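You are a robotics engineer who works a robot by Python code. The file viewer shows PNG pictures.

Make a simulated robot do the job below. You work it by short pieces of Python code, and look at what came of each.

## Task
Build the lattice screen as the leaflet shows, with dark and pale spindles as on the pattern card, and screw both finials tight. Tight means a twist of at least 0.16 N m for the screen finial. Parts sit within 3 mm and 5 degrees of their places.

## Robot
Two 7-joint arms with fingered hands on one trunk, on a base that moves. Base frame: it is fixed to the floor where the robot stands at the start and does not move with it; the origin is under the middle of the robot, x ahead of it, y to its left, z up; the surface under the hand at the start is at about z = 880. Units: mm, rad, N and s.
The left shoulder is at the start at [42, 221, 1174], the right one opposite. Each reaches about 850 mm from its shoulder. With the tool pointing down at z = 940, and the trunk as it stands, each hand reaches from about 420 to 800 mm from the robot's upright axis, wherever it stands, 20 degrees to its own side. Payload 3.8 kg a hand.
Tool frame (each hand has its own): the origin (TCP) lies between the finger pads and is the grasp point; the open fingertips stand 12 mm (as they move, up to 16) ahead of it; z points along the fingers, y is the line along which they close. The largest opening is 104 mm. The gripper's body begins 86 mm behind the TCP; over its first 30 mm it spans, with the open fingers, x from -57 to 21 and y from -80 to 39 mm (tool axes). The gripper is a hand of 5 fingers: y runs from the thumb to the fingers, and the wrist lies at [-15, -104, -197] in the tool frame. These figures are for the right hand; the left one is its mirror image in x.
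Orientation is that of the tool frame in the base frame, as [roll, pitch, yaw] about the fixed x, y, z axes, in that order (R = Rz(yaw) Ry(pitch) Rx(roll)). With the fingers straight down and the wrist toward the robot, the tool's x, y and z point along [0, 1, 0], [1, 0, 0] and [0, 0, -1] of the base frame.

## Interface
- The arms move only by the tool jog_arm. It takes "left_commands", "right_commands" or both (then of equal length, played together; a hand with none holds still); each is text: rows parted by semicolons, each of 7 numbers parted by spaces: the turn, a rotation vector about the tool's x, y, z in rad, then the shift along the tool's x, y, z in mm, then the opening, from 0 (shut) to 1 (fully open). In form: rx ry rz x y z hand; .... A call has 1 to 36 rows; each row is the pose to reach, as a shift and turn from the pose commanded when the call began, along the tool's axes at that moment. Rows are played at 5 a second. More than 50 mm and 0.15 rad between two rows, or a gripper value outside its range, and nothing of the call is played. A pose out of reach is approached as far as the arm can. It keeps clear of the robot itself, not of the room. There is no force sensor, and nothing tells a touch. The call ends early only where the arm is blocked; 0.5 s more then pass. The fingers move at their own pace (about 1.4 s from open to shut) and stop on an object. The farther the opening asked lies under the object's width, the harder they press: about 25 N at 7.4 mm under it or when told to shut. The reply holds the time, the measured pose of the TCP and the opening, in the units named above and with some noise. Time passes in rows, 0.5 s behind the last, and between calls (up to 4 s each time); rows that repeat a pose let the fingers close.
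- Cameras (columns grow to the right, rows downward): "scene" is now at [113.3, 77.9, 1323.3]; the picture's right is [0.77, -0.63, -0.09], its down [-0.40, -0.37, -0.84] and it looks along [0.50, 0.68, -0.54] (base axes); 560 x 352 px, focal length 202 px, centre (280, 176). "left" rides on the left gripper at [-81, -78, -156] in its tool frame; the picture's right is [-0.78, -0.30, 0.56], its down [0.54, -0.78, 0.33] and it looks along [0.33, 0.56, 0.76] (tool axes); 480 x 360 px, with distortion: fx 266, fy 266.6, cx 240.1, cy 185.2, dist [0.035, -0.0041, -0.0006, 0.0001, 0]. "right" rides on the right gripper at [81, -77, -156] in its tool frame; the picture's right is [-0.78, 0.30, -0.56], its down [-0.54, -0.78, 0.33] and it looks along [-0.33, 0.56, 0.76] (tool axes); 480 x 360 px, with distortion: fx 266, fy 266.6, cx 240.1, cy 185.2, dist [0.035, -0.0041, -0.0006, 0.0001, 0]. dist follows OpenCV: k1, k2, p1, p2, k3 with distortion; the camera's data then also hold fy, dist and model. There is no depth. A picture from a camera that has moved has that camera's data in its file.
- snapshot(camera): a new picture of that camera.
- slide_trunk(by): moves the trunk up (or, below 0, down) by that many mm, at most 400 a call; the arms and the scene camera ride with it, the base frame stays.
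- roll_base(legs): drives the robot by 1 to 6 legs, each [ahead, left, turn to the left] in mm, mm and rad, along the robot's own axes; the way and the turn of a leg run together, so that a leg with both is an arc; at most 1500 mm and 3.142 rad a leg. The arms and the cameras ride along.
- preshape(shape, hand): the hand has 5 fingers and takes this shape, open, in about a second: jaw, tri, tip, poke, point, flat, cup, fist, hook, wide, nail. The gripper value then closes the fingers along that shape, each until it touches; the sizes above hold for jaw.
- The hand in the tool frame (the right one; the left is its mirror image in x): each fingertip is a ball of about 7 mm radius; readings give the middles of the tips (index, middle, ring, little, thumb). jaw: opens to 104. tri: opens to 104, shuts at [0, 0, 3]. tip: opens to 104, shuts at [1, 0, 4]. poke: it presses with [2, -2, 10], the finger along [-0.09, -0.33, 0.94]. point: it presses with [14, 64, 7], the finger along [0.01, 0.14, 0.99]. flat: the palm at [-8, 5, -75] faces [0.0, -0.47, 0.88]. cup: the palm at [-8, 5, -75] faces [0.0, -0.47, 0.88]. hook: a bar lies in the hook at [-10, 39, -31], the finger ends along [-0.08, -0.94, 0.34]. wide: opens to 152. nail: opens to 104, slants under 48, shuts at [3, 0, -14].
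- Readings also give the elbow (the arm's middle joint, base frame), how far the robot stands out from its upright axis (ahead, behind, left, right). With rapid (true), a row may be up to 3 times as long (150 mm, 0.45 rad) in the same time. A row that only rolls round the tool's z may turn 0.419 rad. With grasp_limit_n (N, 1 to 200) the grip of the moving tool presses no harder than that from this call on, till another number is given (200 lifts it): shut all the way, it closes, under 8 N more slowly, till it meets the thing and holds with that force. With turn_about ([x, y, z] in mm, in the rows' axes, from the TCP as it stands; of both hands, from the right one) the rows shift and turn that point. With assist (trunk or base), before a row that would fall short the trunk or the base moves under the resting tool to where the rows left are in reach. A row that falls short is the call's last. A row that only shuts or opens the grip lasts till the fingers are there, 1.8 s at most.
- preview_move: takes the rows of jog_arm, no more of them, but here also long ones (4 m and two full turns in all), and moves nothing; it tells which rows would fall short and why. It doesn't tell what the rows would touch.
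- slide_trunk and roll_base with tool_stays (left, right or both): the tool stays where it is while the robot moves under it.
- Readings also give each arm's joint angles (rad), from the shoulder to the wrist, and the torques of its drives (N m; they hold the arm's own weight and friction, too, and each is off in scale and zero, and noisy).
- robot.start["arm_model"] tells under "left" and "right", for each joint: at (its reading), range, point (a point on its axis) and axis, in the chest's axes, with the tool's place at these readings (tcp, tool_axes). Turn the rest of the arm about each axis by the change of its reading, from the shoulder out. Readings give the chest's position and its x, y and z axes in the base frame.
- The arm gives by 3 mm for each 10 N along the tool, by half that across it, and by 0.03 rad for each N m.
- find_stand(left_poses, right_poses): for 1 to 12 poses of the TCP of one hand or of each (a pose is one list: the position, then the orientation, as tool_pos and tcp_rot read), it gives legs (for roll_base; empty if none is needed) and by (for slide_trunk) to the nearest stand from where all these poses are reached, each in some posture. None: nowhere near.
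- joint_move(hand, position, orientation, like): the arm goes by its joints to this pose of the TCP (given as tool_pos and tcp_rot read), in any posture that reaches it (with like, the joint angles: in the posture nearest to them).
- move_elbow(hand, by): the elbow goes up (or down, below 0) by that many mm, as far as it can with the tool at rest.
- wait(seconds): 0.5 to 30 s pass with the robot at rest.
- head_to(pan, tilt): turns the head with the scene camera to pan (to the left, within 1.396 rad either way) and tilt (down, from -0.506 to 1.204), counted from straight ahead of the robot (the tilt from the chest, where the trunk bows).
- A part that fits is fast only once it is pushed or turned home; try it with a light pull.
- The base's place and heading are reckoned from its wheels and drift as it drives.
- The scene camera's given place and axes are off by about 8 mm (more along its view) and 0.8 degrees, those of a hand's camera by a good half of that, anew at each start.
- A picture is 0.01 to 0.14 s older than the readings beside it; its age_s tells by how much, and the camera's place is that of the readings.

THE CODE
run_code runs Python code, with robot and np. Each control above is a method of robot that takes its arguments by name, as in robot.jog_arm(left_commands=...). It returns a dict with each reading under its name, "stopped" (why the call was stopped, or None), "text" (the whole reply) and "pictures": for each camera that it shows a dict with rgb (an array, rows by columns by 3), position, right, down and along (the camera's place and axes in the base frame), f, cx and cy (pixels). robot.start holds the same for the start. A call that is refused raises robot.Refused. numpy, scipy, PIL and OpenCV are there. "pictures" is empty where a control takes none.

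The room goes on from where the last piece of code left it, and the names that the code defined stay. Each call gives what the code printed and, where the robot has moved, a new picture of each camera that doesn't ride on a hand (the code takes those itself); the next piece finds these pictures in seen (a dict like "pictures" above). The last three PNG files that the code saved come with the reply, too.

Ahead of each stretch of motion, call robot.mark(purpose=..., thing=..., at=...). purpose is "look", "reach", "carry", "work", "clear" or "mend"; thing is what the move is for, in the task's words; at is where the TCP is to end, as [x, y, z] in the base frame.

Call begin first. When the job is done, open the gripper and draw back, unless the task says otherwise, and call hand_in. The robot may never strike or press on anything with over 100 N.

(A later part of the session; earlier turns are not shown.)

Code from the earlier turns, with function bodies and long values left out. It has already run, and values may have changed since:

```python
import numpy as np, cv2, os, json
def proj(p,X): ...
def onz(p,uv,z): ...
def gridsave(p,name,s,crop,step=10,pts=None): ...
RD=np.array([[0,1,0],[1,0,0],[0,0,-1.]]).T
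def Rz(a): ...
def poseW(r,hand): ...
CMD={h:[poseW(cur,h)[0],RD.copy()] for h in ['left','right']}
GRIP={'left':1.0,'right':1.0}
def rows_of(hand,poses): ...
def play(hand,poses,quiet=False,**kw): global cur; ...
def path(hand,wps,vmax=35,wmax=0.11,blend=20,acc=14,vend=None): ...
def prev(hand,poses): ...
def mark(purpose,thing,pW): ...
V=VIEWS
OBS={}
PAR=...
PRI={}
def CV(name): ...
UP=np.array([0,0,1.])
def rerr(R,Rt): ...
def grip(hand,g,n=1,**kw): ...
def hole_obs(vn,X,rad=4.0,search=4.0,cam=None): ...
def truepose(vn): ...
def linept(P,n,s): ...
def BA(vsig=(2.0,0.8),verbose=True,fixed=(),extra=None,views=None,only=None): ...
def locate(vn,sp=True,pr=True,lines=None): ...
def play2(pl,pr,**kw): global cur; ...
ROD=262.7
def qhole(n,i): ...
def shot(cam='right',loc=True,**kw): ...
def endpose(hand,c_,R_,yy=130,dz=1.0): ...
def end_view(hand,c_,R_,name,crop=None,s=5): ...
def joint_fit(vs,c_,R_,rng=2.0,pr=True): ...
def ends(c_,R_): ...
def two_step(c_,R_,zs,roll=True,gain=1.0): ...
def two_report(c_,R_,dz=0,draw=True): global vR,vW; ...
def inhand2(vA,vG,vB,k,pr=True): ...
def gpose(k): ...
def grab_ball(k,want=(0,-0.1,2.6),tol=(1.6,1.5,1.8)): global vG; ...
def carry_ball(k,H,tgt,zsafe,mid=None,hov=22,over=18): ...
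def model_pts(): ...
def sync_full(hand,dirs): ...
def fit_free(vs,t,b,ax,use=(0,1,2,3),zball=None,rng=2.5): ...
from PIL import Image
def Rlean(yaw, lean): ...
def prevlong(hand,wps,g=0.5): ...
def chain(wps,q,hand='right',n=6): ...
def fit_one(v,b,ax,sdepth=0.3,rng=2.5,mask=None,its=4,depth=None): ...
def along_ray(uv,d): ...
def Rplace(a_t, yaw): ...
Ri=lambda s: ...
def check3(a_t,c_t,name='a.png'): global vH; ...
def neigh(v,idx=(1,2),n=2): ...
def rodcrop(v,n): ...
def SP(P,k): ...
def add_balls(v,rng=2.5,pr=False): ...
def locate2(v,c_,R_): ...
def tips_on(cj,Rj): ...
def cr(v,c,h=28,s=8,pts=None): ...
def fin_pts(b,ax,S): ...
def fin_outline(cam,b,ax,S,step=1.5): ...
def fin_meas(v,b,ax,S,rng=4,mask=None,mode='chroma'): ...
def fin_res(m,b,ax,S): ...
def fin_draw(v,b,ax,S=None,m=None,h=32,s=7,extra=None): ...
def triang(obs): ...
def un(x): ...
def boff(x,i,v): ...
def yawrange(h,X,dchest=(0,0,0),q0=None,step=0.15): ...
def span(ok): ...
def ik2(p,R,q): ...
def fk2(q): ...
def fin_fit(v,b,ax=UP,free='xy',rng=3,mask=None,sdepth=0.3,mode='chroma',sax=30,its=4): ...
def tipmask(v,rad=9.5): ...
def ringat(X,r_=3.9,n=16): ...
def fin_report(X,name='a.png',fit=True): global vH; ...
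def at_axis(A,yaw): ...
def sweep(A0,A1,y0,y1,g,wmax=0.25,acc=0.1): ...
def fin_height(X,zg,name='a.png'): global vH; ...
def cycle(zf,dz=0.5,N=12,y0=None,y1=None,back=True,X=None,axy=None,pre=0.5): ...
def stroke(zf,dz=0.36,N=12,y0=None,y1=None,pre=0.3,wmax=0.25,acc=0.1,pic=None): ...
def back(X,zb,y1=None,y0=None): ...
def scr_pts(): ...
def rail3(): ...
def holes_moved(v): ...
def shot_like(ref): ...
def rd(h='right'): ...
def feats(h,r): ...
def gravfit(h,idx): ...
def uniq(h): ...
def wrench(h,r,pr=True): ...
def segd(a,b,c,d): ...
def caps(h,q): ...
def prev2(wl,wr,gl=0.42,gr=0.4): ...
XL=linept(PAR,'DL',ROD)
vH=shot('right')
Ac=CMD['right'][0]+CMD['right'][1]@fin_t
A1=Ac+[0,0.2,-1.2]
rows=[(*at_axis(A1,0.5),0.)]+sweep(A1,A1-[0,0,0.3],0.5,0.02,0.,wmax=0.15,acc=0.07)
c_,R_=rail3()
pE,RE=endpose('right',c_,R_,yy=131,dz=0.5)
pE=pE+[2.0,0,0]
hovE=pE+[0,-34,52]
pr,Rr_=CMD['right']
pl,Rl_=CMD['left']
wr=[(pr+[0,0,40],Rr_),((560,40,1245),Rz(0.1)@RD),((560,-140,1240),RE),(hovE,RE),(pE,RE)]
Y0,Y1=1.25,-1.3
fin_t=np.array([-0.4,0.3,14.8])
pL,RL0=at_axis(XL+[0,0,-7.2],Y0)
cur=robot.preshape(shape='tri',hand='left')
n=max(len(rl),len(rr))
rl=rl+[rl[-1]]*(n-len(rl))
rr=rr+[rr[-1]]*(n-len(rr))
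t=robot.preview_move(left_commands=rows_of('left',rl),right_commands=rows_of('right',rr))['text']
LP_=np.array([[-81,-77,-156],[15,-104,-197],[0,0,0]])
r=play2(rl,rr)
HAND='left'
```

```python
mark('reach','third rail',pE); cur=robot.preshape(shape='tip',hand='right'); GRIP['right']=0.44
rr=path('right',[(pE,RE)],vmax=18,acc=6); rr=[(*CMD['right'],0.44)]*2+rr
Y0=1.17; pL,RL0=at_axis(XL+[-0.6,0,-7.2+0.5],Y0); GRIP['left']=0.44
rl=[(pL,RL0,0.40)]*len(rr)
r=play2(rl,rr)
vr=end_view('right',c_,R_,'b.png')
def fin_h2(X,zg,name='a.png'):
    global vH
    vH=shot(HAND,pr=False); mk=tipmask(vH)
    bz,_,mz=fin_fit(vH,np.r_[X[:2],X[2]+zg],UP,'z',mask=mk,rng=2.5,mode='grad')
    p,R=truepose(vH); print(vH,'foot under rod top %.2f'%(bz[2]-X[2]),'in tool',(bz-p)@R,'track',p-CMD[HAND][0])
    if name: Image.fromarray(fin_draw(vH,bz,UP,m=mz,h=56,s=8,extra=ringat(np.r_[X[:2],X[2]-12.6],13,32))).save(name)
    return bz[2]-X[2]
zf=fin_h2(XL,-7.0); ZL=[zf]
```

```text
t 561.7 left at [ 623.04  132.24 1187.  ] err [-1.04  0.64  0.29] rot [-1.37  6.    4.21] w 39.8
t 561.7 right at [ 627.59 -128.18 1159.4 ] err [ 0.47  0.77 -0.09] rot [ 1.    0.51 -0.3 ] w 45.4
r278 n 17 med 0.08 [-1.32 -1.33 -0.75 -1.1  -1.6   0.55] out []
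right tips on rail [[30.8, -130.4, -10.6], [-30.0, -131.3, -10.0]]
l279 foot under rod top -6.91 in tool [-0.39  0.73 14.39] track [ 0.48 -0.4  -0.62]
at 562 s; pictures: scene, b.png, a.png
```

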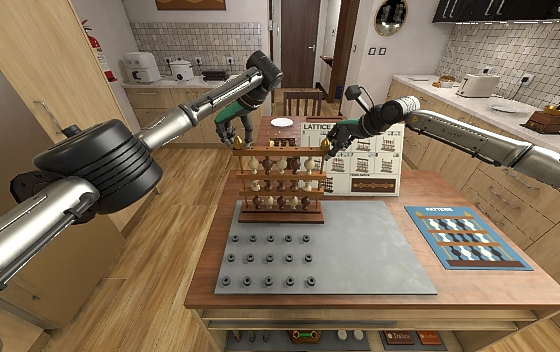

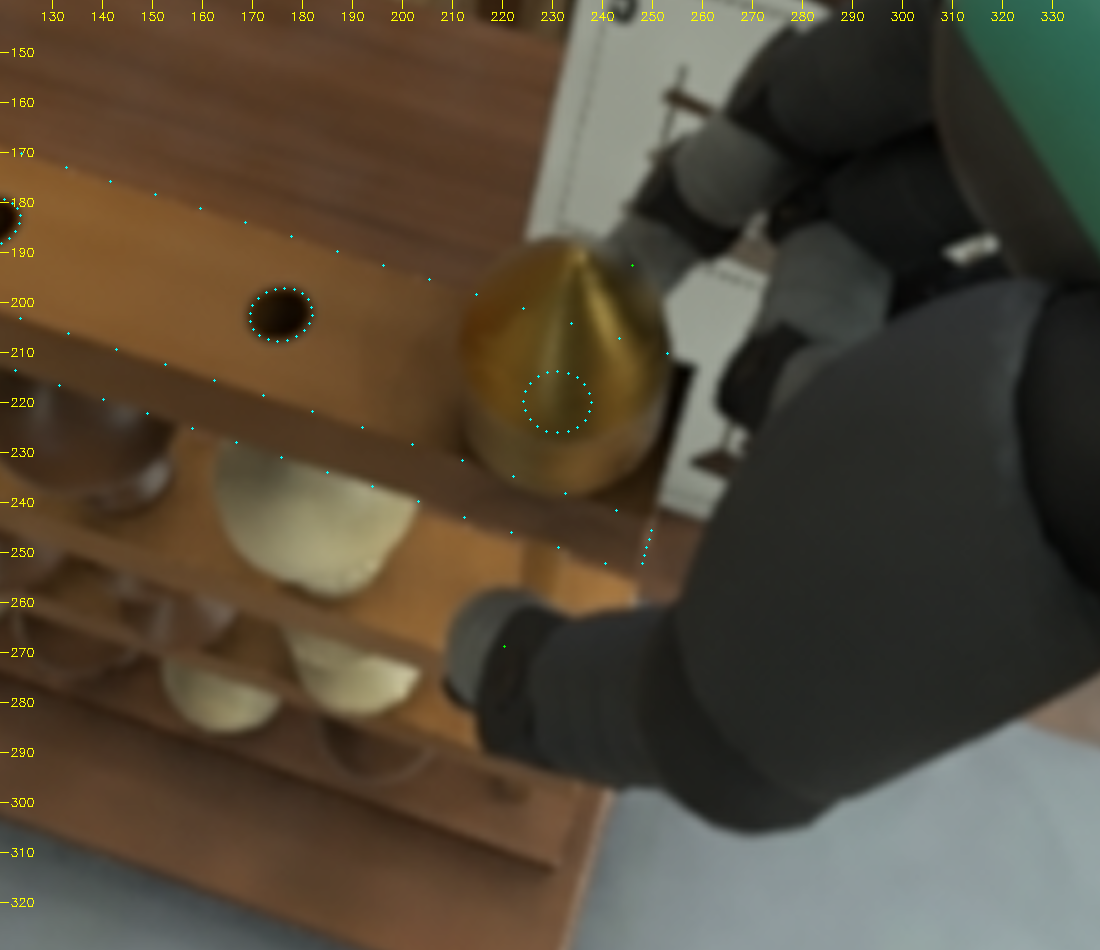

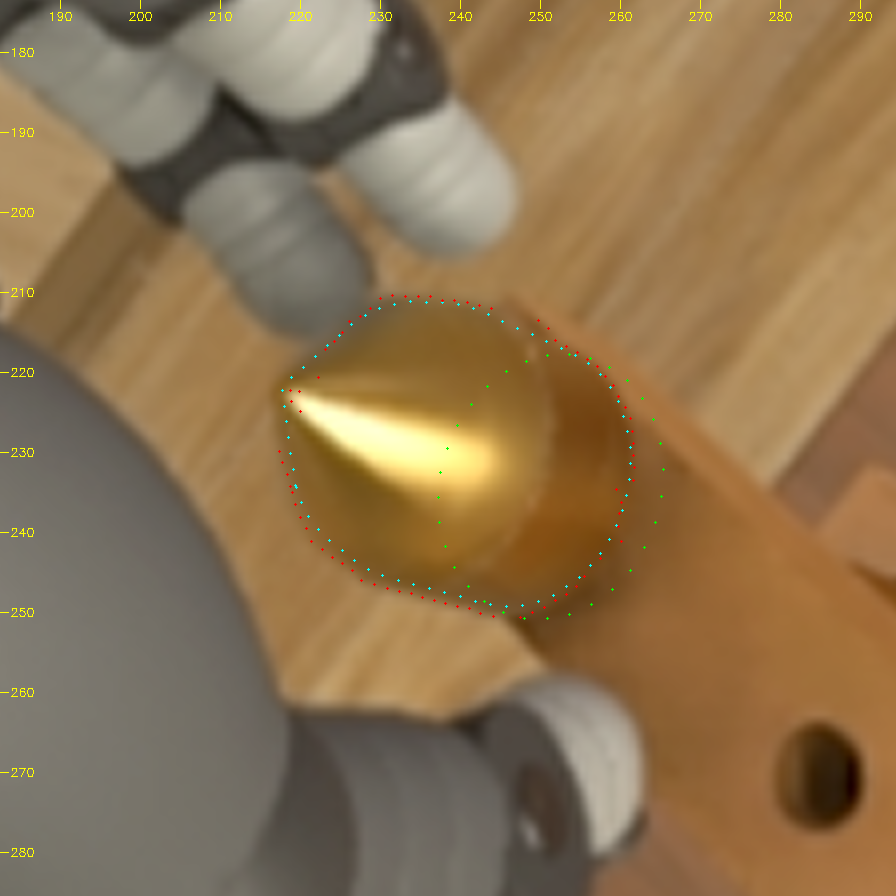

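```python
mark('work','third rail',pE); r=play('right',[(CMD['right'][0]+[1.0,0,0.5],RE,0.)]*5,grasp_limit_n=18); print([cur['right_fingertips'][i] for i in (0,4)])
v=shot_like(vr); print(holes_moved(v))
AXY=XL[:2]+[-0.6,0]; OP=0.39
def lstroke(zf,N=10):
    r=stroke(zf,dz=0.49,N=N)
    x,s_,e=wrench('left',cur); T_=np.array(r['left_fingertips']); v=shot_like(vr)
    print('   F',x[:3].round(1),'Tz %.2f'%x[5],'thumb x',T_[4,0],'rail',holes_moved(v)[:1],'right w',cur['right_grip_width'])
    return r,x[5],T_[4,0]
mark('work','finial',CMD['left'][0]-[0,0,5])
for i in range(2):
    r,tz,th=lstroke(zf)
    if r['stopped']: break
    r=back(XL,zf-0.49+0.8)
    if r['stopped']: break
    zf=fin_h2(XL,zf-0.49); ZL.append(zf)
print(np.round(ZL,2),cur['clock'])
```

```text
t 563.2 right at [ 627.47 -128.25 1159.7 ] err [-0.65  0.7  -0.29] rot err mrad [ 1.    0.51 -0.3 ] w 19.5
[[-0.1, 15.5, 3.6], [0.0, -19.0, 3.0]]
[(3, [0.3, -0.3]), (4, [0.4, -0.1]), (5, [0.5, -0.0])]
  end: w 21.0 tips [[-8.6, 16.8, 3.5], [9.9, 15.5, 4.0], [1.0, -18.0, 3.4]] tq [0.99, -0.35, 0.14] err [-0.4  0.5 -1.4] [-8.  3. -1.]
   F [-4.7  2.1 10.3] Tz 0.01 thumb x 1.0 rail [(3, [0.7, 0.7])] right w 17.4
l282 foot under rod top -6.10 in tool [ 0.62 -0.45 13.44] track [ 1.9   0.4  -0.87]
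  end: w 19.3 tips [[-8.5, 16.3, 4.3], [7.9, 16.4, 4.1], [-1.4, -19.2, 2.7]] tq [0.64, -0.03, 0.08] err [ 0.3 -0.5  0.2] [-8.  5.  2.]
   F [-2.6  1.6 10.1] Tz -0.01 thumb x -1.4 rail [(3, [0.8, 0.5])] right w 17.4
l284 foot under rod top -7.37 in tool [ 0.09 -0.17 16.09] track [ 1.23  0.3  -0.3 ]
[-6.91 -6.1  -7.37] 578.2
at 578 s; pictures: scene, a.png
```

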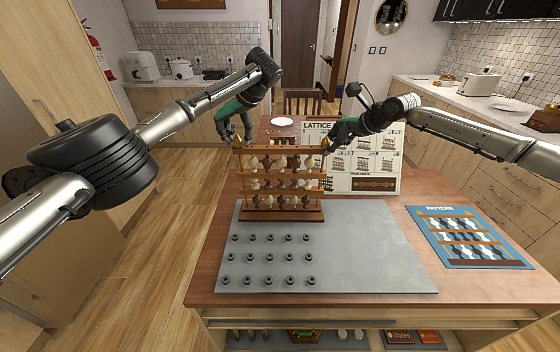

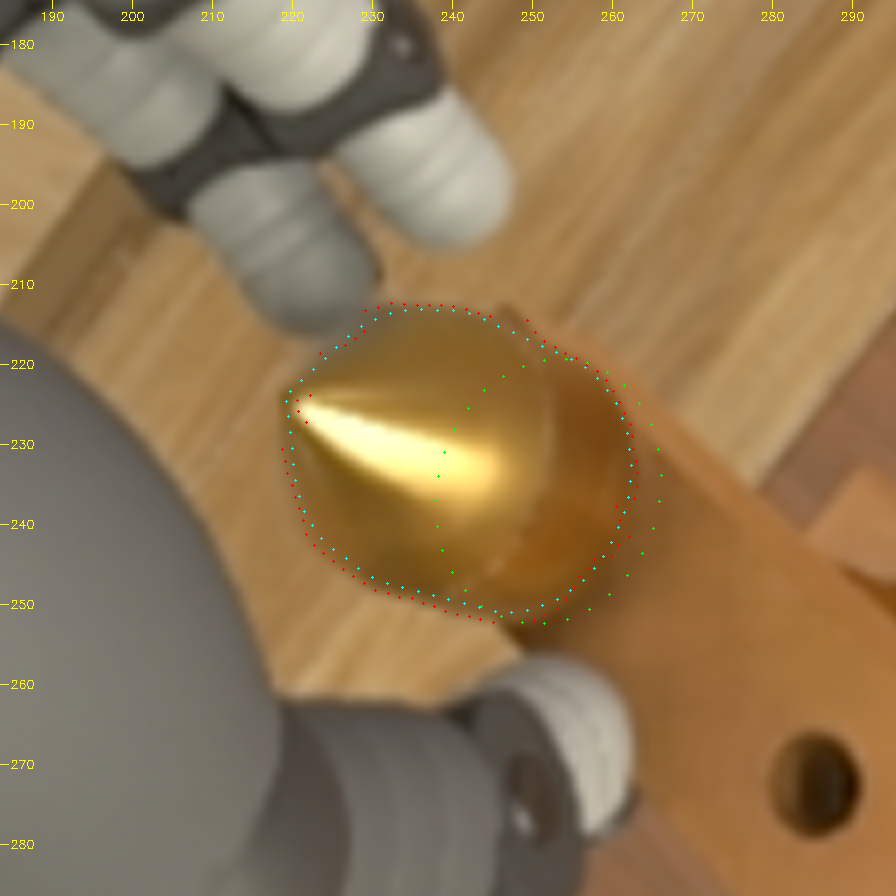

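```python
zf=-7.85; nst=2
for i in range(6):
    r,tz,th=lstroke(zf); nst+=1
    if r['stopped'] or tz>0.12 or abs(th)>2.6: print('load'); break
    zf-=0.49; r=back(XL,zf+0.9)
    if r['stopped']: break
    z_=fin_h2(XL,zf); ZL.append(z_); zf+=0.25*np.clip(z_-zf,-1,1)
print(nst,np.round(ZL,2),round(zf,2),cur['clock'])
```

```text
end: w 19.8 tips [[-8.2, 15.1, 4.5], [8.8, 14.6, 4.0], [0.6, -19.0, 3.1]] tq [0.66, 0.05, 0.06] err [ 0.2 -0.8  1.3] [-9.  6.  1.]
   F [-2.3  1.7  9.7] Tz 0.01 thumb x 0.6 rail [(3, [1.0, 0.7])] right w 17.1
l286 foot under rod top -7.52 in tool [ 0.72 -0.77 15.85] track [2.11 0.6  0.97]
  end: w 17.4 tips [[-8.9, 15.0, 4.9], [8.9, 15.1, 2.8], [-0.1, -19.5, 3.4]] tq [0.0, 0.37, -0.05] err [-1.1 -2.1  1. ] [-6.  4.  1.]
   F [ 0.5  0.9 11.8] Tz -0.01 thumb x -0.1 rail [(3, [0.2, 0.7])] right w 17.0
l288 foot under rod top -8.39 in tool [-0.19  0.7  15.09] track [ 0.59 -0.47 -0.38]
  end: w 20.8 tips [[-9.0, 17.4, 3.9], [8.6, 14.4, 3.3], [-0.8, -20.1, 3.1]] tq [0.76, -0.01, 0.07] err [ 0.5 -0.6  1. ] [-7.  4.  3.]
   F [-2.9  2.4 10.1] Tz 0.01 thumb x -0.8 rail [(3, [0.6, 1.0])] right w 17.0
l290 foot under rod top -8.11 in tool [-0.33  0.09 15.13] track [0.79 0.17 0.38]
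  end: w 20.1 tips [[-8.7, 16.5, 3.8], [9.0, 16.0, 3.8], [0.1, -18.0, 3.3]] tq [0.43, 0.04, 0.02] err [ 0.5 -0.7  0.2] [-5.  4.  1.]
   F [-2.   2.4 12.3] Tz 0.01 thumb x 0.1 rail [(3, [-0.5, 1.1])] right w 16.9
l292 foot under rod top -8.99 in tool [ 1.15 -0.29 15.01] track [ 2.23  0.03 -0.37]
  end: w 19.2 tips [[-8.7, 15.7, 3.9], [9.7, 15.3, 4.1], [0.8, -18.7, 2.0]] tq [0.06, 0.22, -0.07] err [-0.1  0.2  0.8] [-2.  2.  1.]
   F [ 0.   0.7 11. ] Tz 0.06 thumb x 0.8 rail [(3, [0.5, 1.5])] right w 17.4
l294 foot under rod top -9.20 in tool [ 0.2   0.09 15.23] track [1.23 0.02 0.05]
  end: w 18.2 tips [[-7.8, 15.9, 3.7], [9.6, 14.7, 4.3], [0.7, -18.0, 3.3]] tq [0.53, 0.32, -0.04] err [-1.   0.  -0.3] [-7.  6.  1.]
   F [-0.8  3.  12.7] Tz 0.08 thumb x 0.7 rail [(3, [-0.3, 1.2])] right w 16.5
l296 foot under rod top -9.56 in tool [-0.53  0.02 15.  ] track [ 0.61  0.33 -0.18]
8 [-6.91 -6.1  -7.37 -7.52 -8.39 -8.11 -8.99 -9.2  -9.56] -9.95 623.0
at 623 s; pictures: scene, a.png
```

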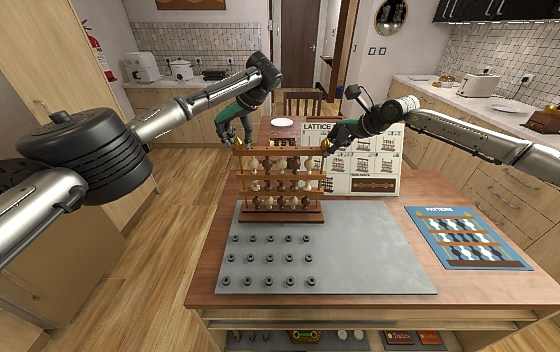

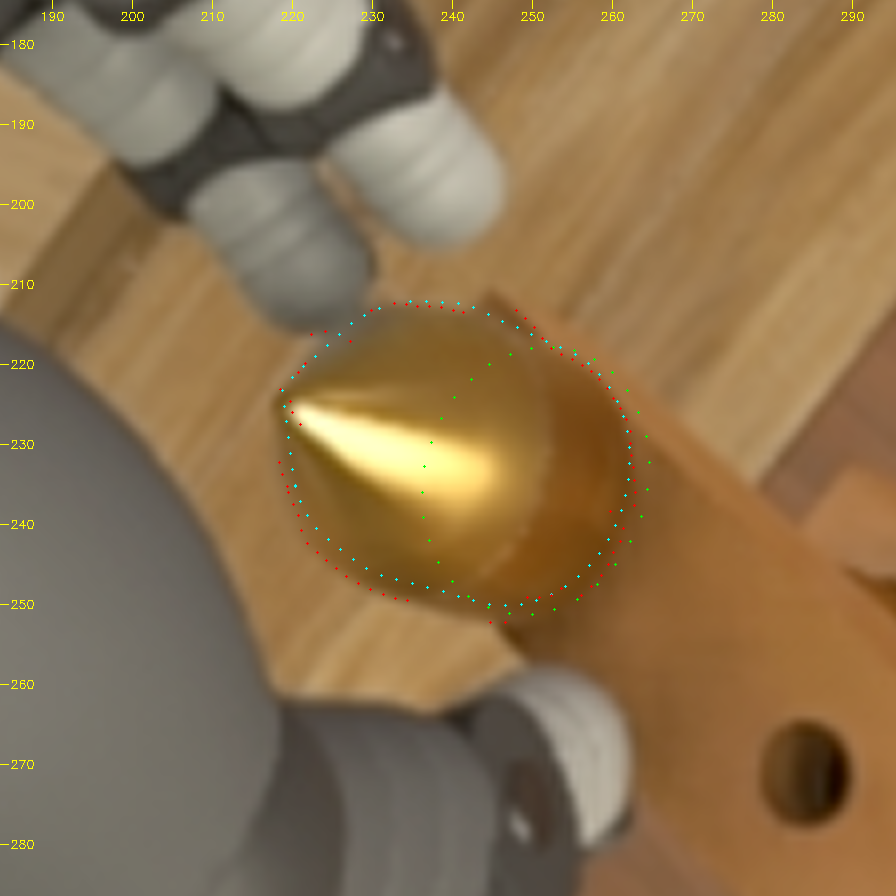

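```python
def part(y0,y1,N=10,first=True,dz=0.25,wmax=0.22):
    Ac=CMD[HAND][0]+CMD[HAND][1]@fin_t; Ae=np.r_[AXY,Ac[2]-dz]
    rows=([(*CMD[HAND],0.)] if first else [])+sweep(Ac,Ae,y0,y1,0.,wmax=wmax,acc=0.1)
    t=prev(HAND,rows); assert t.startswith('every'),t
    r=play(HAND,rows,grasp_limit_n=N,quiet=True); x,s_,e=wrench('left',cur); T_=np.array(r['left_fingertips']); p,R=poseW(r,HAND); v=shot_like(vr)
    print('yaw %.2f'%y1,'F',x[:3].round(1),'Tz %.2f'%x[5],'w',r['left_grip_width'],T_[[0,1,4]].tolist(),'rot',(rerr(R,CMD[HAND][1])*1000).round(0),'rail',holes_moved(v)[:1])
    return r,x[5],T_[4,0]
r,tz,th=lstroke(zf); nst+=1; loaded=r['stopped'] or tz>0.13 or abs(th)>2.4; ynow=Y1
while not loaded and nst<12:
    zf-=0.49; r=back(XL,zf+0.7); z_=fin_h2(XL,zf); ZL.append(z_); nst+=1
    ys=np.linspace(Y0,Y1,4)
    for j in range(3):
        r,tz,th=part(ys[j],ys[j+1],first=j==0); ynow=ys[j+1]
        if r['stopped'] or tz>0.14 or abs(th)>2.2: loaded=True; break
print(nst,ynow,np.round(ZL,2),cur['clock'])
v=shot('left',pr=False); Image.fromarray(cr(v,(242,230),56,8)).save('b.png')
```

```text
end: w 20.3 tips [[-9.2, 17.0, 3.9], [9.0, 14.2, 3.3], [-0.3, -17.5, 3.3]] tq [0.58, 0.02, 0.04] err [ 0.6 -0.1 -0.1] [-7.  6.  4.]
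   F [-2.3  2.3 11. ] Tz 0.02 thumb x -0.3 rail [(3, [0.3, 1.5])] right w 17.0
l298 foot under rod top -11.00 in tool [ 0.3   0.1  14.81] track [ 1.33 -0.07 -1.25]
yaw 0.35 F [-0.   1.7 -1.4] Tz -0.02 w 21.1 [[-9.0, 15.4, 3.9], [8.6, 16.0, 2.3], [-0.2, -18.8, 3.1]] rot [2. 1. 2.] rail [(3, [-0.2, 1.0])]
yaw -0.48 F [ 0.6  1.1 -0.6] Tz 0.09 w 21.2 [[-9.0, 15.4, 3.9], [8.6, 16.0, 2.3], [-0.2, -19.4, 2.1]] rot [-4.  1. -1.] rail [(3, [0.6, 1.5])]
yaw -1.30 F [0.5 2.6 9.6] Tz 0.08 w 21.9 [[-9.0, 15.4, 3.9], [8.6, 16.0, 2.3], [-0.2, -19.4, 2.1]] rot [-6. -1.  4.] rail [(3, [0.6, 1.6])]
l302 foot under rod top -11.00 in tool [ 0.83 -0.3  15.19] track [ 1.94  0.18 -0.37]
yaw 0.35 F [-0.3  0.3  1.3] Tz 0.06 w 18.7 [[-7.8, 17.8, 3.8], [9.1, 15.7, 4.3], [-3.0, -16.7, 2.3]] rot [-1.  1.  9.] rail [(3, [-0.3, 1.1])]
11 0.3466666666666667 [ -6.91  -6.1   -7.37  -7.52  -8.39  -8.11  -8.99  -9.2   -9.56 -11.   -11.  ] 642.5
at 643 s; pictures: scene, a.png, b.png
```

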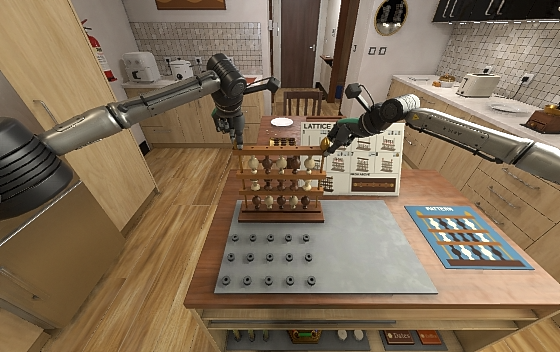

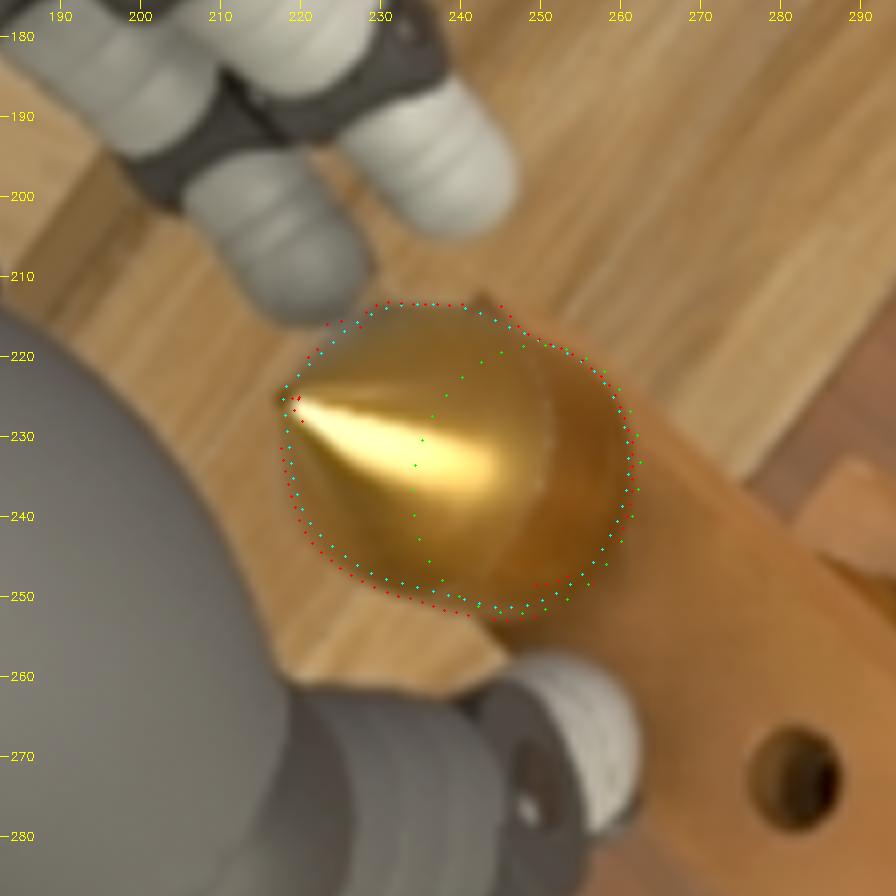

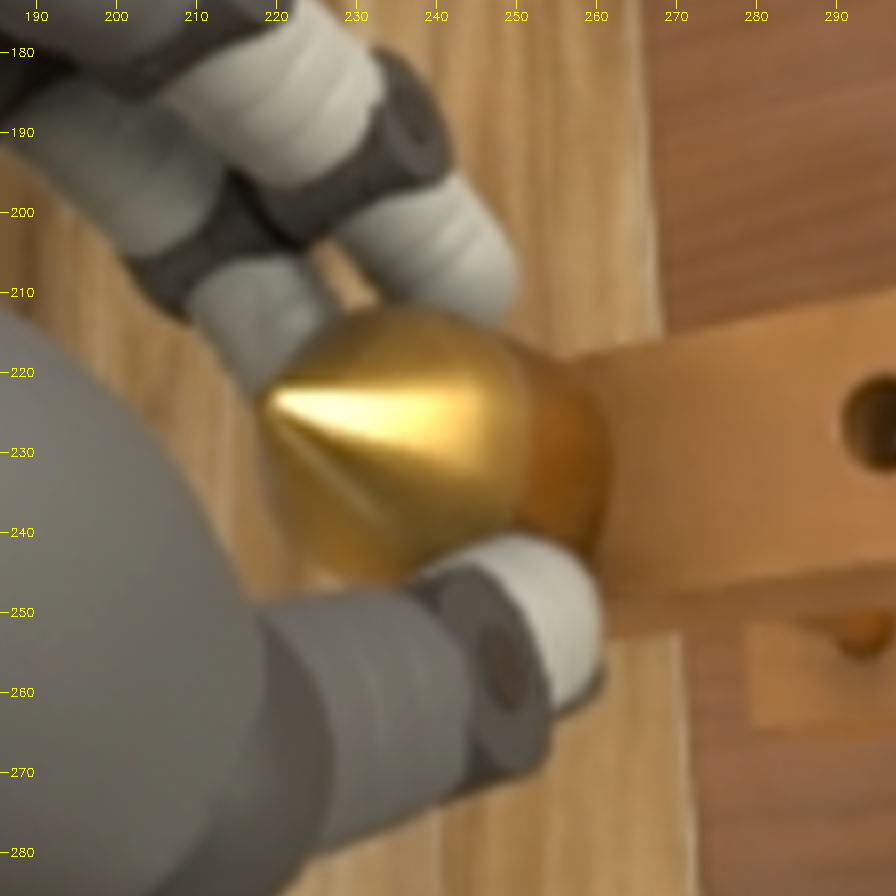

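```python
r,tz,th=part(ynow,ynow-0.35,N=24,first=True,dz=0.1,wmax=0.08); ynow-=0.35; print(cur['left_joint torques'],wrench('left',cur)[1][5],cur['right_grip_width'])
v=shot('left',pr=False); Image.fromarray(cr(v,(242,230),56,8)).save('b.png')
```

```text
yaw -0.00 F [-0.6  1.1  0.6] Tz 0.18 w 15.2 [[-10.2, 15.6, 2.8], [9.1, 15.7, 4.3], [-2.3, -14.5, 2.2]] rot [-1.  1. 14.] rail [(3, [0.7, 1.6])]
[13.96, 0.11, 8.63, 0.39, -0.39, 0.69, -0.06] 0.05869294616924519 16.7
at 644 s; pictures: scene, b.png
```

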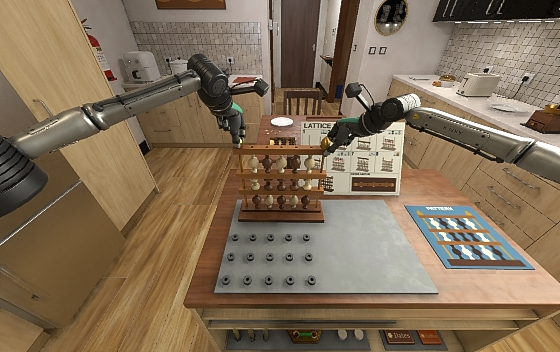

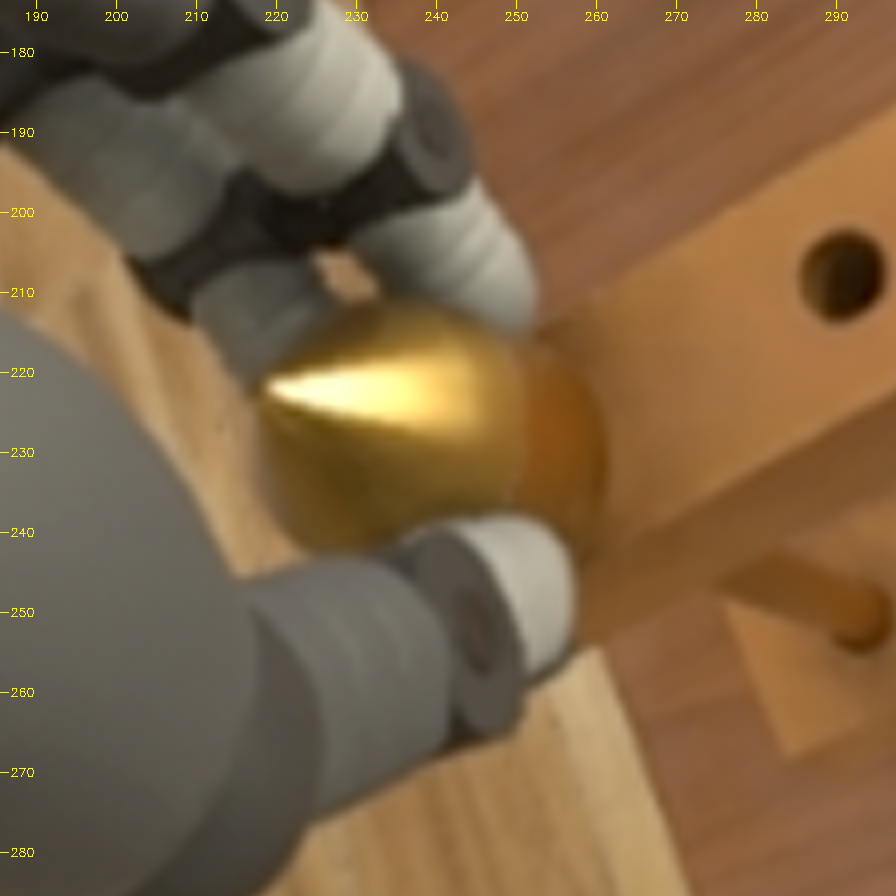

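```python
r,tz,th=part(ynow,ynow-0.33,N=24,first=False,dz=0.1,wmax=0.08); ynow-=0.33; print(cur['left_joint torques'],wrench('left',cur)[2].round(2),cur['right_grip_width'])
v=shot('left',pr=False); Image.fromarray(cr(v,(242,230),56,8)).save('b.png')
```

```text
yaw -0.33 F [-3.9 -5.3  0.5] Tz 0.06 w 7.2 [[-8.4, 8.1, 2.3], [7.4, 8.0, 0.9], [9.3, 6.8, -5.0]] rot [-1. -3.  6.] rail [(3, [-3.6, 1.8])]
[13.45, -1.35, 8.68, 3.13, 0.75, -0.12, 0.01] [-1.9  -1.54  0.05  2.8   0.97 -0.61 -0.01] 17.2
at 646 s; pictures: scene, b.png
```

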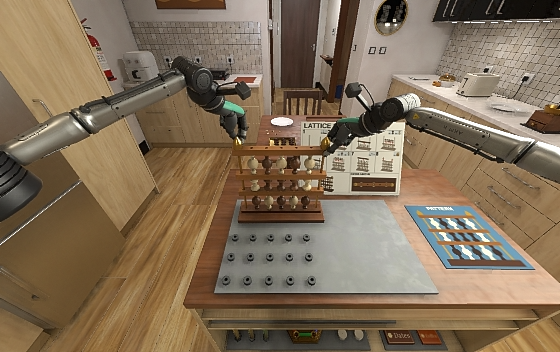

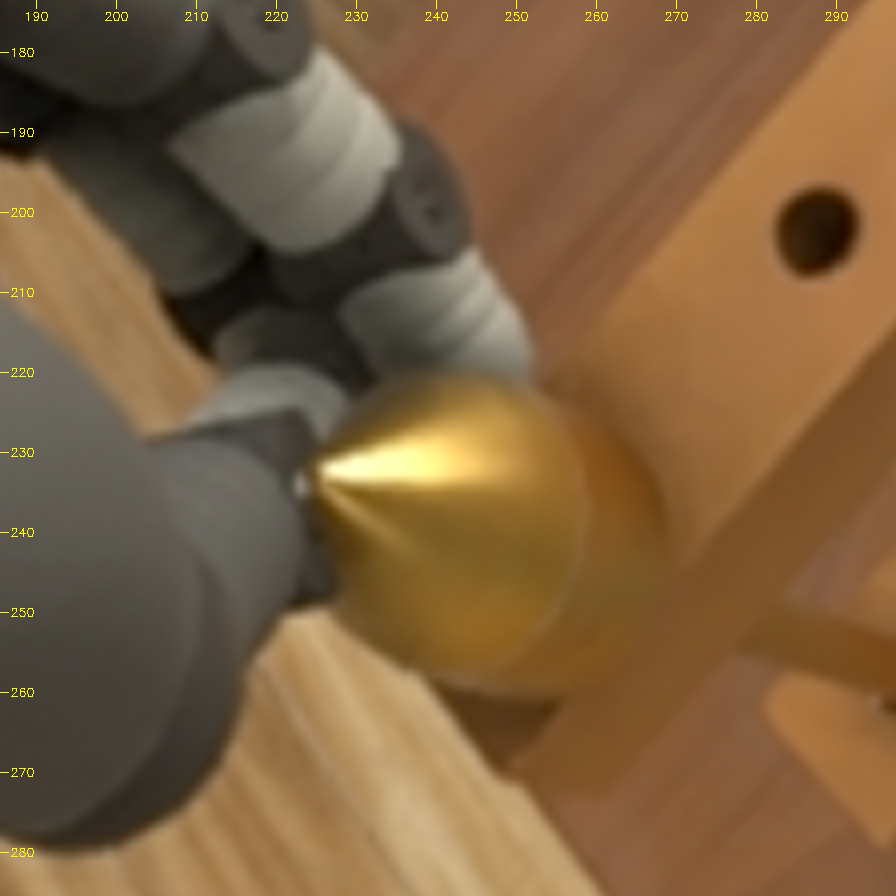

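```python
vs2=shot('scene',loc=False); vr2=shot_like(vr); vl2=shot('left',loc=False)
for i in range(1,6):
    o=hole_obs(vr2,qhole(3,i)+[-2*(6-i),1,0],4.0,8); print(i,None if o is None else (onz(CV(vr2),o[0],1166)-qhole(3,i)).round(1))
o=hole_obs(vl2,onz(CV(vl2),np.array([287.5,202.5]),1166),4.0,5); print('H1 by left',onz(CV(vl2),o[0],1166)-qhole(3,1), 'tip',onz(CV(vl2),np.array([223.5,232.5]),1202)-XL)
gridsave(V[vr2]['rgb'].astype(np.uint8),'b.png',2,(0,0,480,360),20,proj(CV(vr2),scr_pts())); gridsave(V[vl2]['rgb'].astype(np.uint8),'c.png',2,(0,0,480,360),20,proj(CV(vl2),scr_pts()))
gridsave(V[vs2]['rgb'].astype(np.uint8),'a.png',7,(215,115,355,240),10,proj(CV(vs2),scr_pts()))
p,R=poseW(cur,'left'); print(p,p-CMD['left'][0],[(p+R@np.array(cur['left_fingertips'][i])).round(1) for i in (0,1,4)])
```

```text
1 None
2 None
3 [-3.6  1.8 -0. ]
4 [-2.7  1.7 -0. ]
5 [-1.8  1.6 -0. ]
H1 by left [-4.03  2.25 -0.01] tip [-4.03  3.24 23.39]
[ 626.63  133.94 1183.  ] [2.21 1.75 0.27] [array([ 631.6,  123.4, 1180.7]), array([ 636.6,  138.4, 1182.1]), array([ 636. ,  140.6, 1188. ])]
at 646 s; pictures: b.png, c.png, a.png
```

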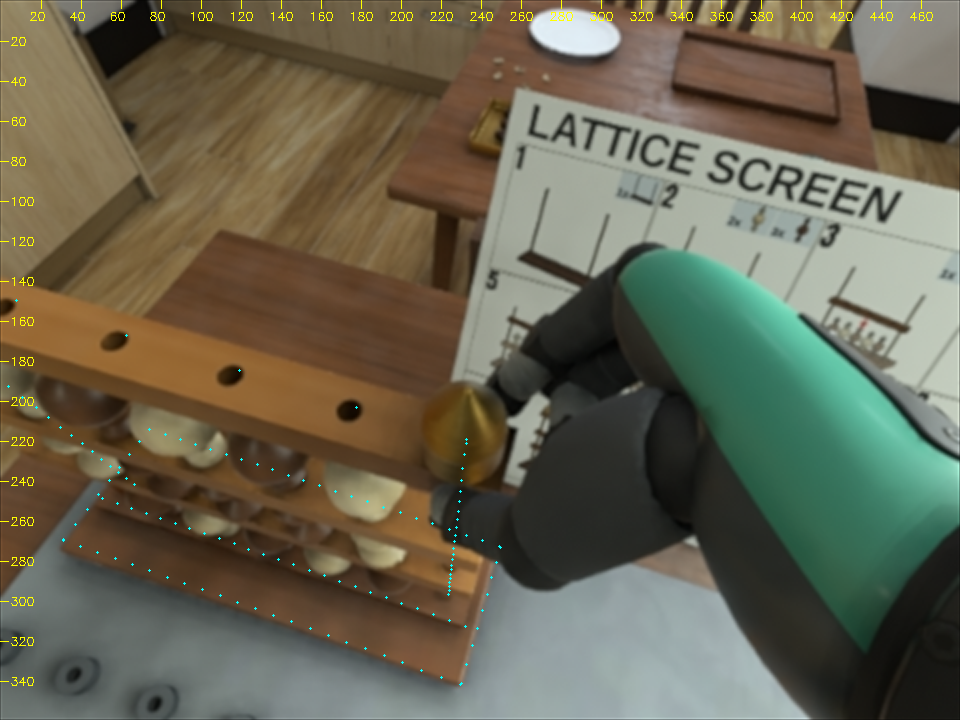

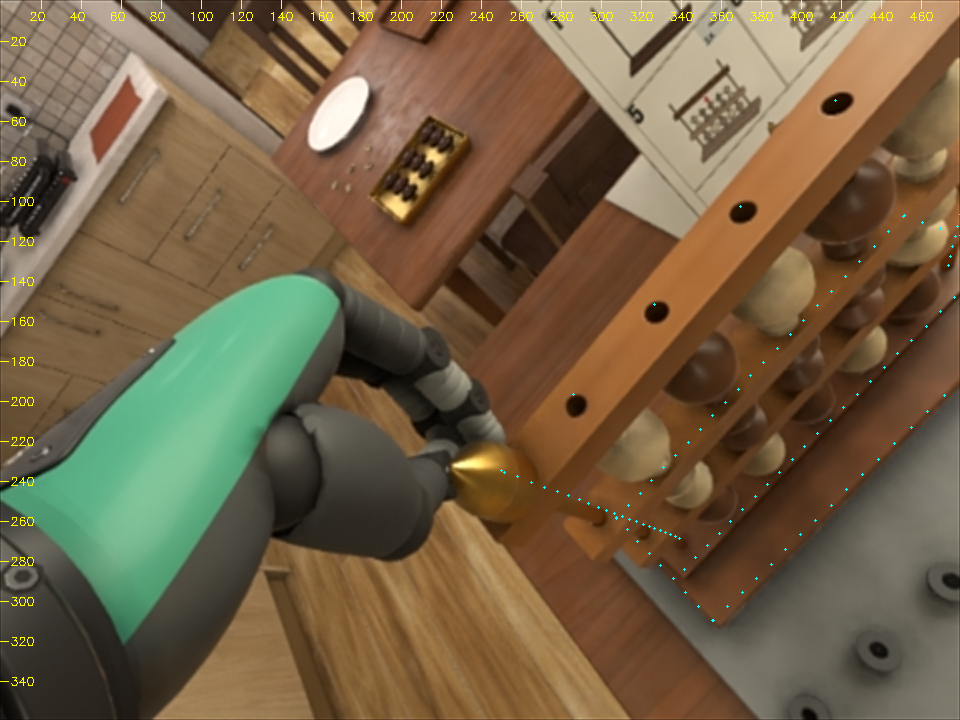

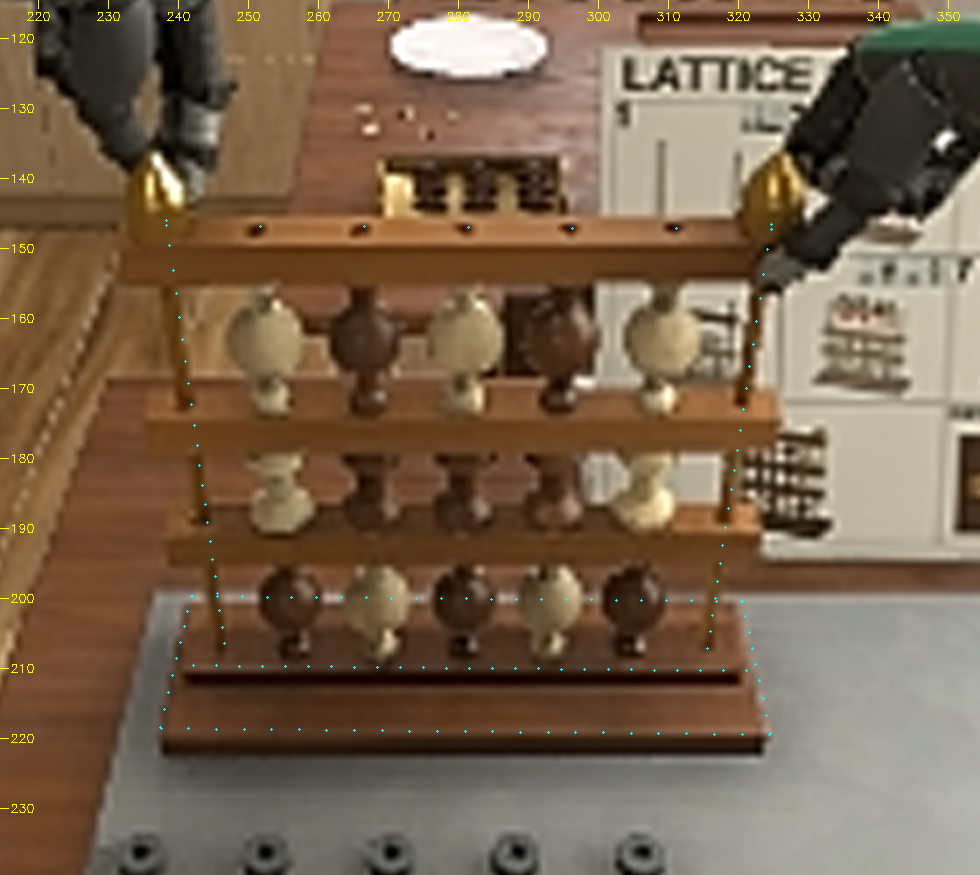

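```python
p0,R0=CMD['left'][0].copy(),CMD['left'][1].copy(); d_=R0@np.array([4,7,0.])
Y0=0.35; pU,RU=at_axis(XL+[-4,2,-12.6+27],Y0)
rows=[(p0+d_*0.4,R0,0.),(p0+d_,R0,0.),(p0+d_*1.2+[0,0,8],R0,0.),(p0+d_*1.2+[0,0,22],R0,0.),(p0+d_+[0,0,33],R0,0.),(p0+d_+[0,0,36],R0,0.),(p0+d_+[0,0,36],R0,0.44)]
pa=p0+d_+[0,0,36]; rows+=[(pa*(1-s)+pU*s,Rz(ynow+(Y0-ynow)*s)@RD,0.44) for s in (0.1,0.3,0.5,0.7,0.9,1.0)]
t=prev('left',rows); assert t.startswith('every'),t
mark('mend','finial',pU); r=play('left',rows); print([cur['left_fingertips'][i] for i in (0,1,4)])
vr2=shot_like(vr); vl2=shot('left',loc=False)
for v_ in (vr2,vl2):
    for i in range(1,6):
        o=hole_obs(v_,qhole(3,i)+[-0.7*(6-i),1.5,0],4.0,8); print(v_,i,None if o is None else (onz(CV(v_),o[0],1166)-qhole(3,i)).round(1))
gridsave(V[vl2]['rgb'].astype(np.uint8),'c.png',2,(0,0,480,360),20,proj(CV(vl2),scr_pts()))
```

```text
t 650.0 left at [ 621.2   134.21 1210.5 ] err [0.45 0.22 2.69] rot err mrad [-2.08 -0.14  6.2 ] w 42.1
[[-9.5, 29.3, 4.4], [9.0, 30.1, 4.1], [0.4, -30.0, 3.9]]
r312 1 None
r312 2 None
r312 3 [-1.6  1.1 -0. ]
r312 4 [-0.7  1.  -0. ]
r312 5 [ 0.5  0.9 -0. ]
l313 1 [-4.5  1.1 -0. ]
l313 2 [-3.5  1.2 -0. ]
l313 3 [-2.5  1.1 -0. ]
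l313 4 None
l313 5 None
at 650 s; pictures: scene, c.png
```

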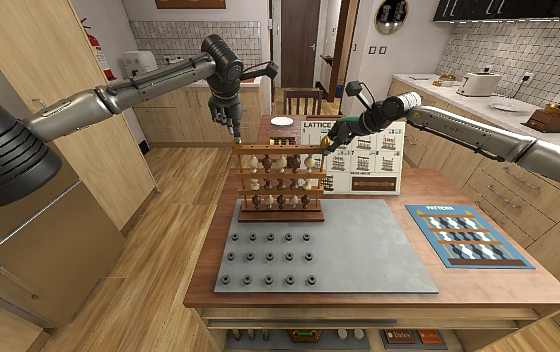

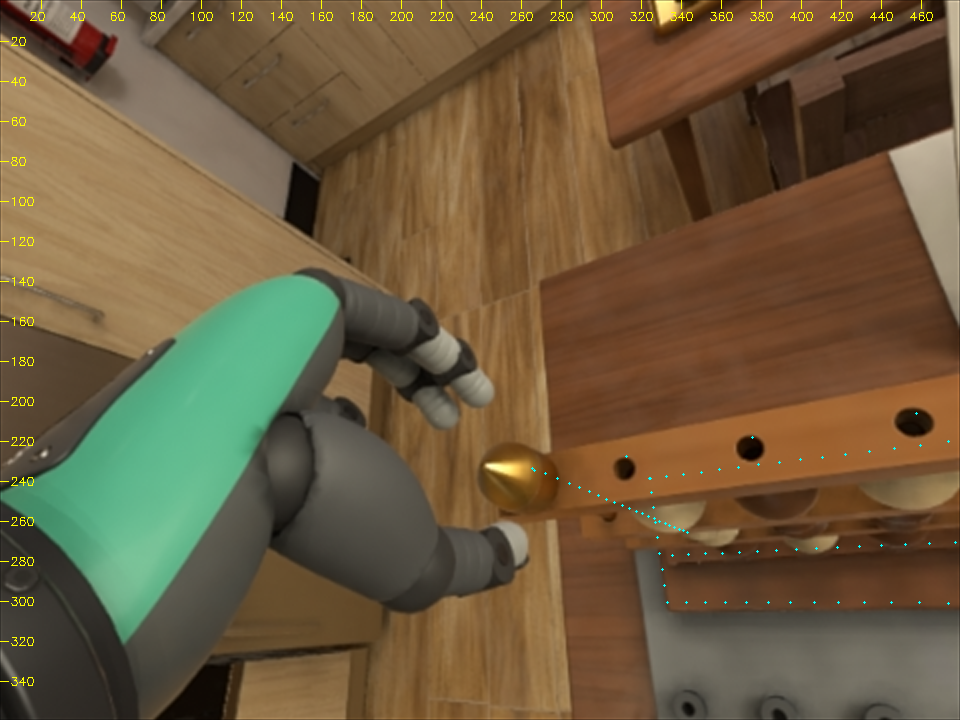

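```python
PAR['sx']-=2.0; PAR['sy']+=1.1; PAR['syaw']+=23
for k_,s_ in (('sx',3),('sy',3),('syaw',15)): PRI[k_]=(PAR[k_],s_)
locate(vr2); locate(vl2); BA(views=[vr2,vl2],only=['sx','sy','syaw']); vr=vr2
XL=linept(PAR,'DL',ROD); print(XL,holes_moved(vr2),holes_moved(vl2))
p,R=truepose(vl2); print('track',p-CMD['left'][0]); bx,_,mx=fin_fit(vl2,XL-[0,0,12.0],UP,'xy',mask=tipmask(vl2),mode='grad'); print(bx-XL)
fin_t=np.array([0.0,0.3,12.8]); AXY=XL[:2]+[-0.6,-0.2]
pG,RGf=at_axis(np.r_[AXY,XL[2]-12.6+0.3],Y0)
r=play('left',[(pG+[0,0,z],RGf,0.40) for z in (22,12,4,0.5,0)])
v=shot('left'); p,R=truepose(v); bx,_,mx=fin_fit(v,XL-[0,0,12.0],UP,'xy',mask=tipmask(v),mode='grad')
print('TCP over rail',p[2]-1166,'finial in tool',(bx-p)@R,'rod in tool',(XL-[0,0,12.6]-p)@R,[cur['left_fingertips'][i] for i in (0,1,4)])
Image.fromarray(fin_draw(v,bx,UP,m=mx,h=56,s=8)).save('a.png')
```

```text
r312 n 16 med 0.21 [-2.19 -3.83 -0.33 -1.42 -0.8  -0.45] out []
l313 n 7 med 0.06 [-1.7  -1.   -0.01  0.36  0.29 -0.14] out []
sx=623.74(0.18)  sy=4.58(0.30)  syaw=21.98(1.24)
l313 n 7 med 0.07 [-1.13 -1.1  -1.64  0.75 -0.08 -0.13] out []
r312 n 16 med 0.14 [-1.22 -3.5  -1.27 -1.19 -1.2  -0.54] out []
[ 620.88  132.44 1178.61] [(3, [0.0, -0.1]), (4, [-0.0, 0.0]), (5, [0.2, 0.1])] [(1, [-0.0, -0.1]), (2, [-0.0, 0.1]), (3, [0.0, -0.0])]
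track [ 1.13  0.62 -0.78]
[ -0.13   0.43 -12.  ]
t 651.1 left at [ 620.66  134.88 1179.5 ] err [0.66 2.73 0.39] rot err mrad [-1.14  0.21  3.2 ] w 40.1
l314 n 10 med 0.12 [ 0.28 -0.55 -1.29 -0.21  0.02 -0.98] out []
TCP over rail 12.154571307915148 finial in tool [ 0.45 -1.01 11.55] rod in tool [ 0.19 -0.95 12.15] [[-9.3, 28.5, 3.8], [8.8, 28.6, 3.7], [-0.2, -28.9, 3.5]]
at 651 s; pictures: scene, a.png
```

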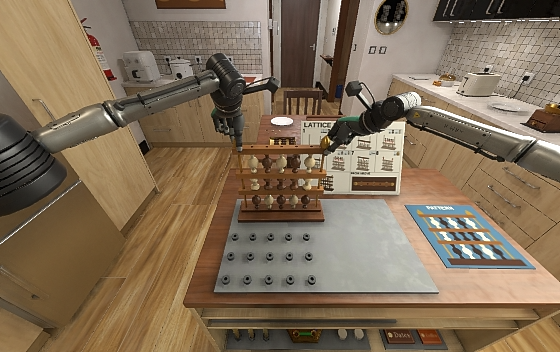

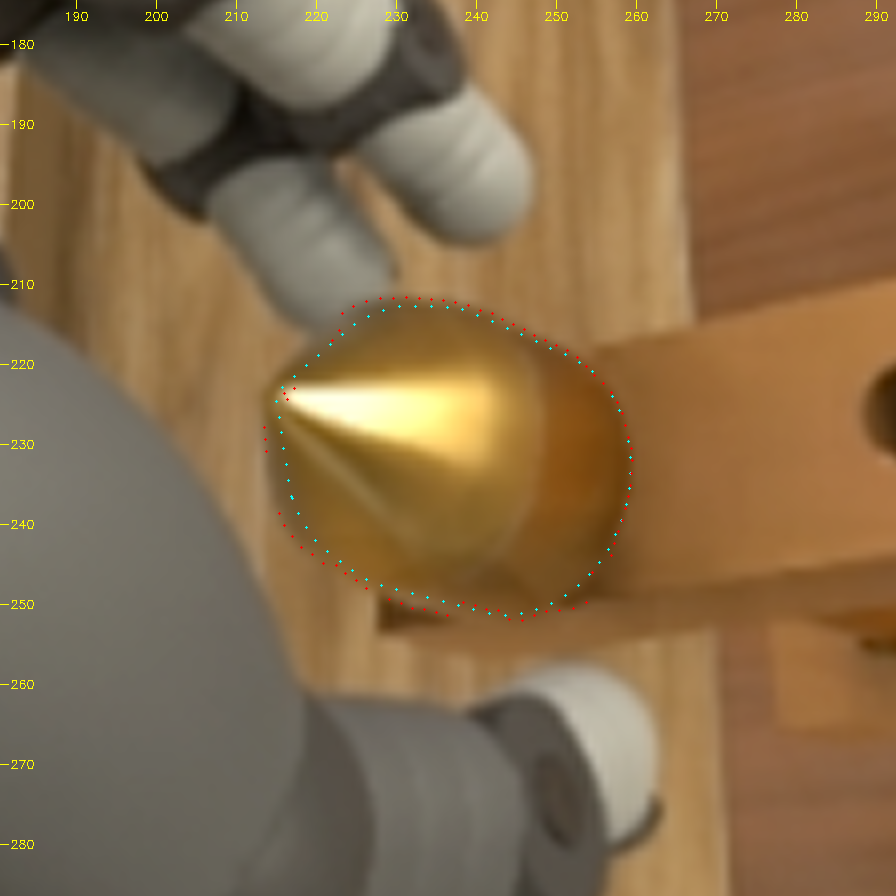

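```python
mark('work','finial',pG); r=grip('left',0.0,grasp_limit_n=24); rd('left'); x,s_,e=wrench('left',cur); print('F',x[:3].round(1),'Tz %.2f'%x[5])
v0=shot('left',pr=False)
r,tz,th=part(Y0,Y0-0.3,N=24,first=False,dz=0.0,wmax=0.07); ynow=Y0-0.3; print(cur['left_joint torques'],wrench('left',cur)[2].round(2))
v=shot('left',pr=False); Image.fromarray(np.concatenate([cr(v0,(242,230),45,8),cr(v,(242,230),45,8)],1)).save('b.png')
```

```text
t 652.4 left at [ 621.17  131.1  1179.7 ] err [ 1.17 -1.04  0.59] rot err mrad [-1.33 -2.18  3.21] w 17.7
 tips [[-9.7, 13.9, 4.0], [8.6, 18.4, 3.9], [-0.5, -18.3, 3.1]] w 17.7 tq [13.21, -0.56, 7.68, 0.96, -0.18, 0.07, 0.04] rot [-1. -2.  3.] | other 17.0 [[1.5, 13.6, 3.9], [-0.7, -18.6, 2.8]] [ 0.3  1.1 -0.1]
F [-0.4 -1.7  1.7] Tz -0.08
yaw 0.05 F [-1.5 -1.8 -0.8] Tz 0.07 w 14.7 [[-10.1, 15.0, 4.6], [9.1, 14.4, 3.9], [-4.6, -18.2, 3.3]] rot [-2.  1.  7.] rail [(3, [-0.0, 0.2])]
[14.19, -0.58, 9.24, 1.75, -0.17, 0.54, 0.0] [ 0.48 -0.71  0.21  1.69  0.33  0.21 -0.02]
at 654 s; pictures: scene, b.png
```

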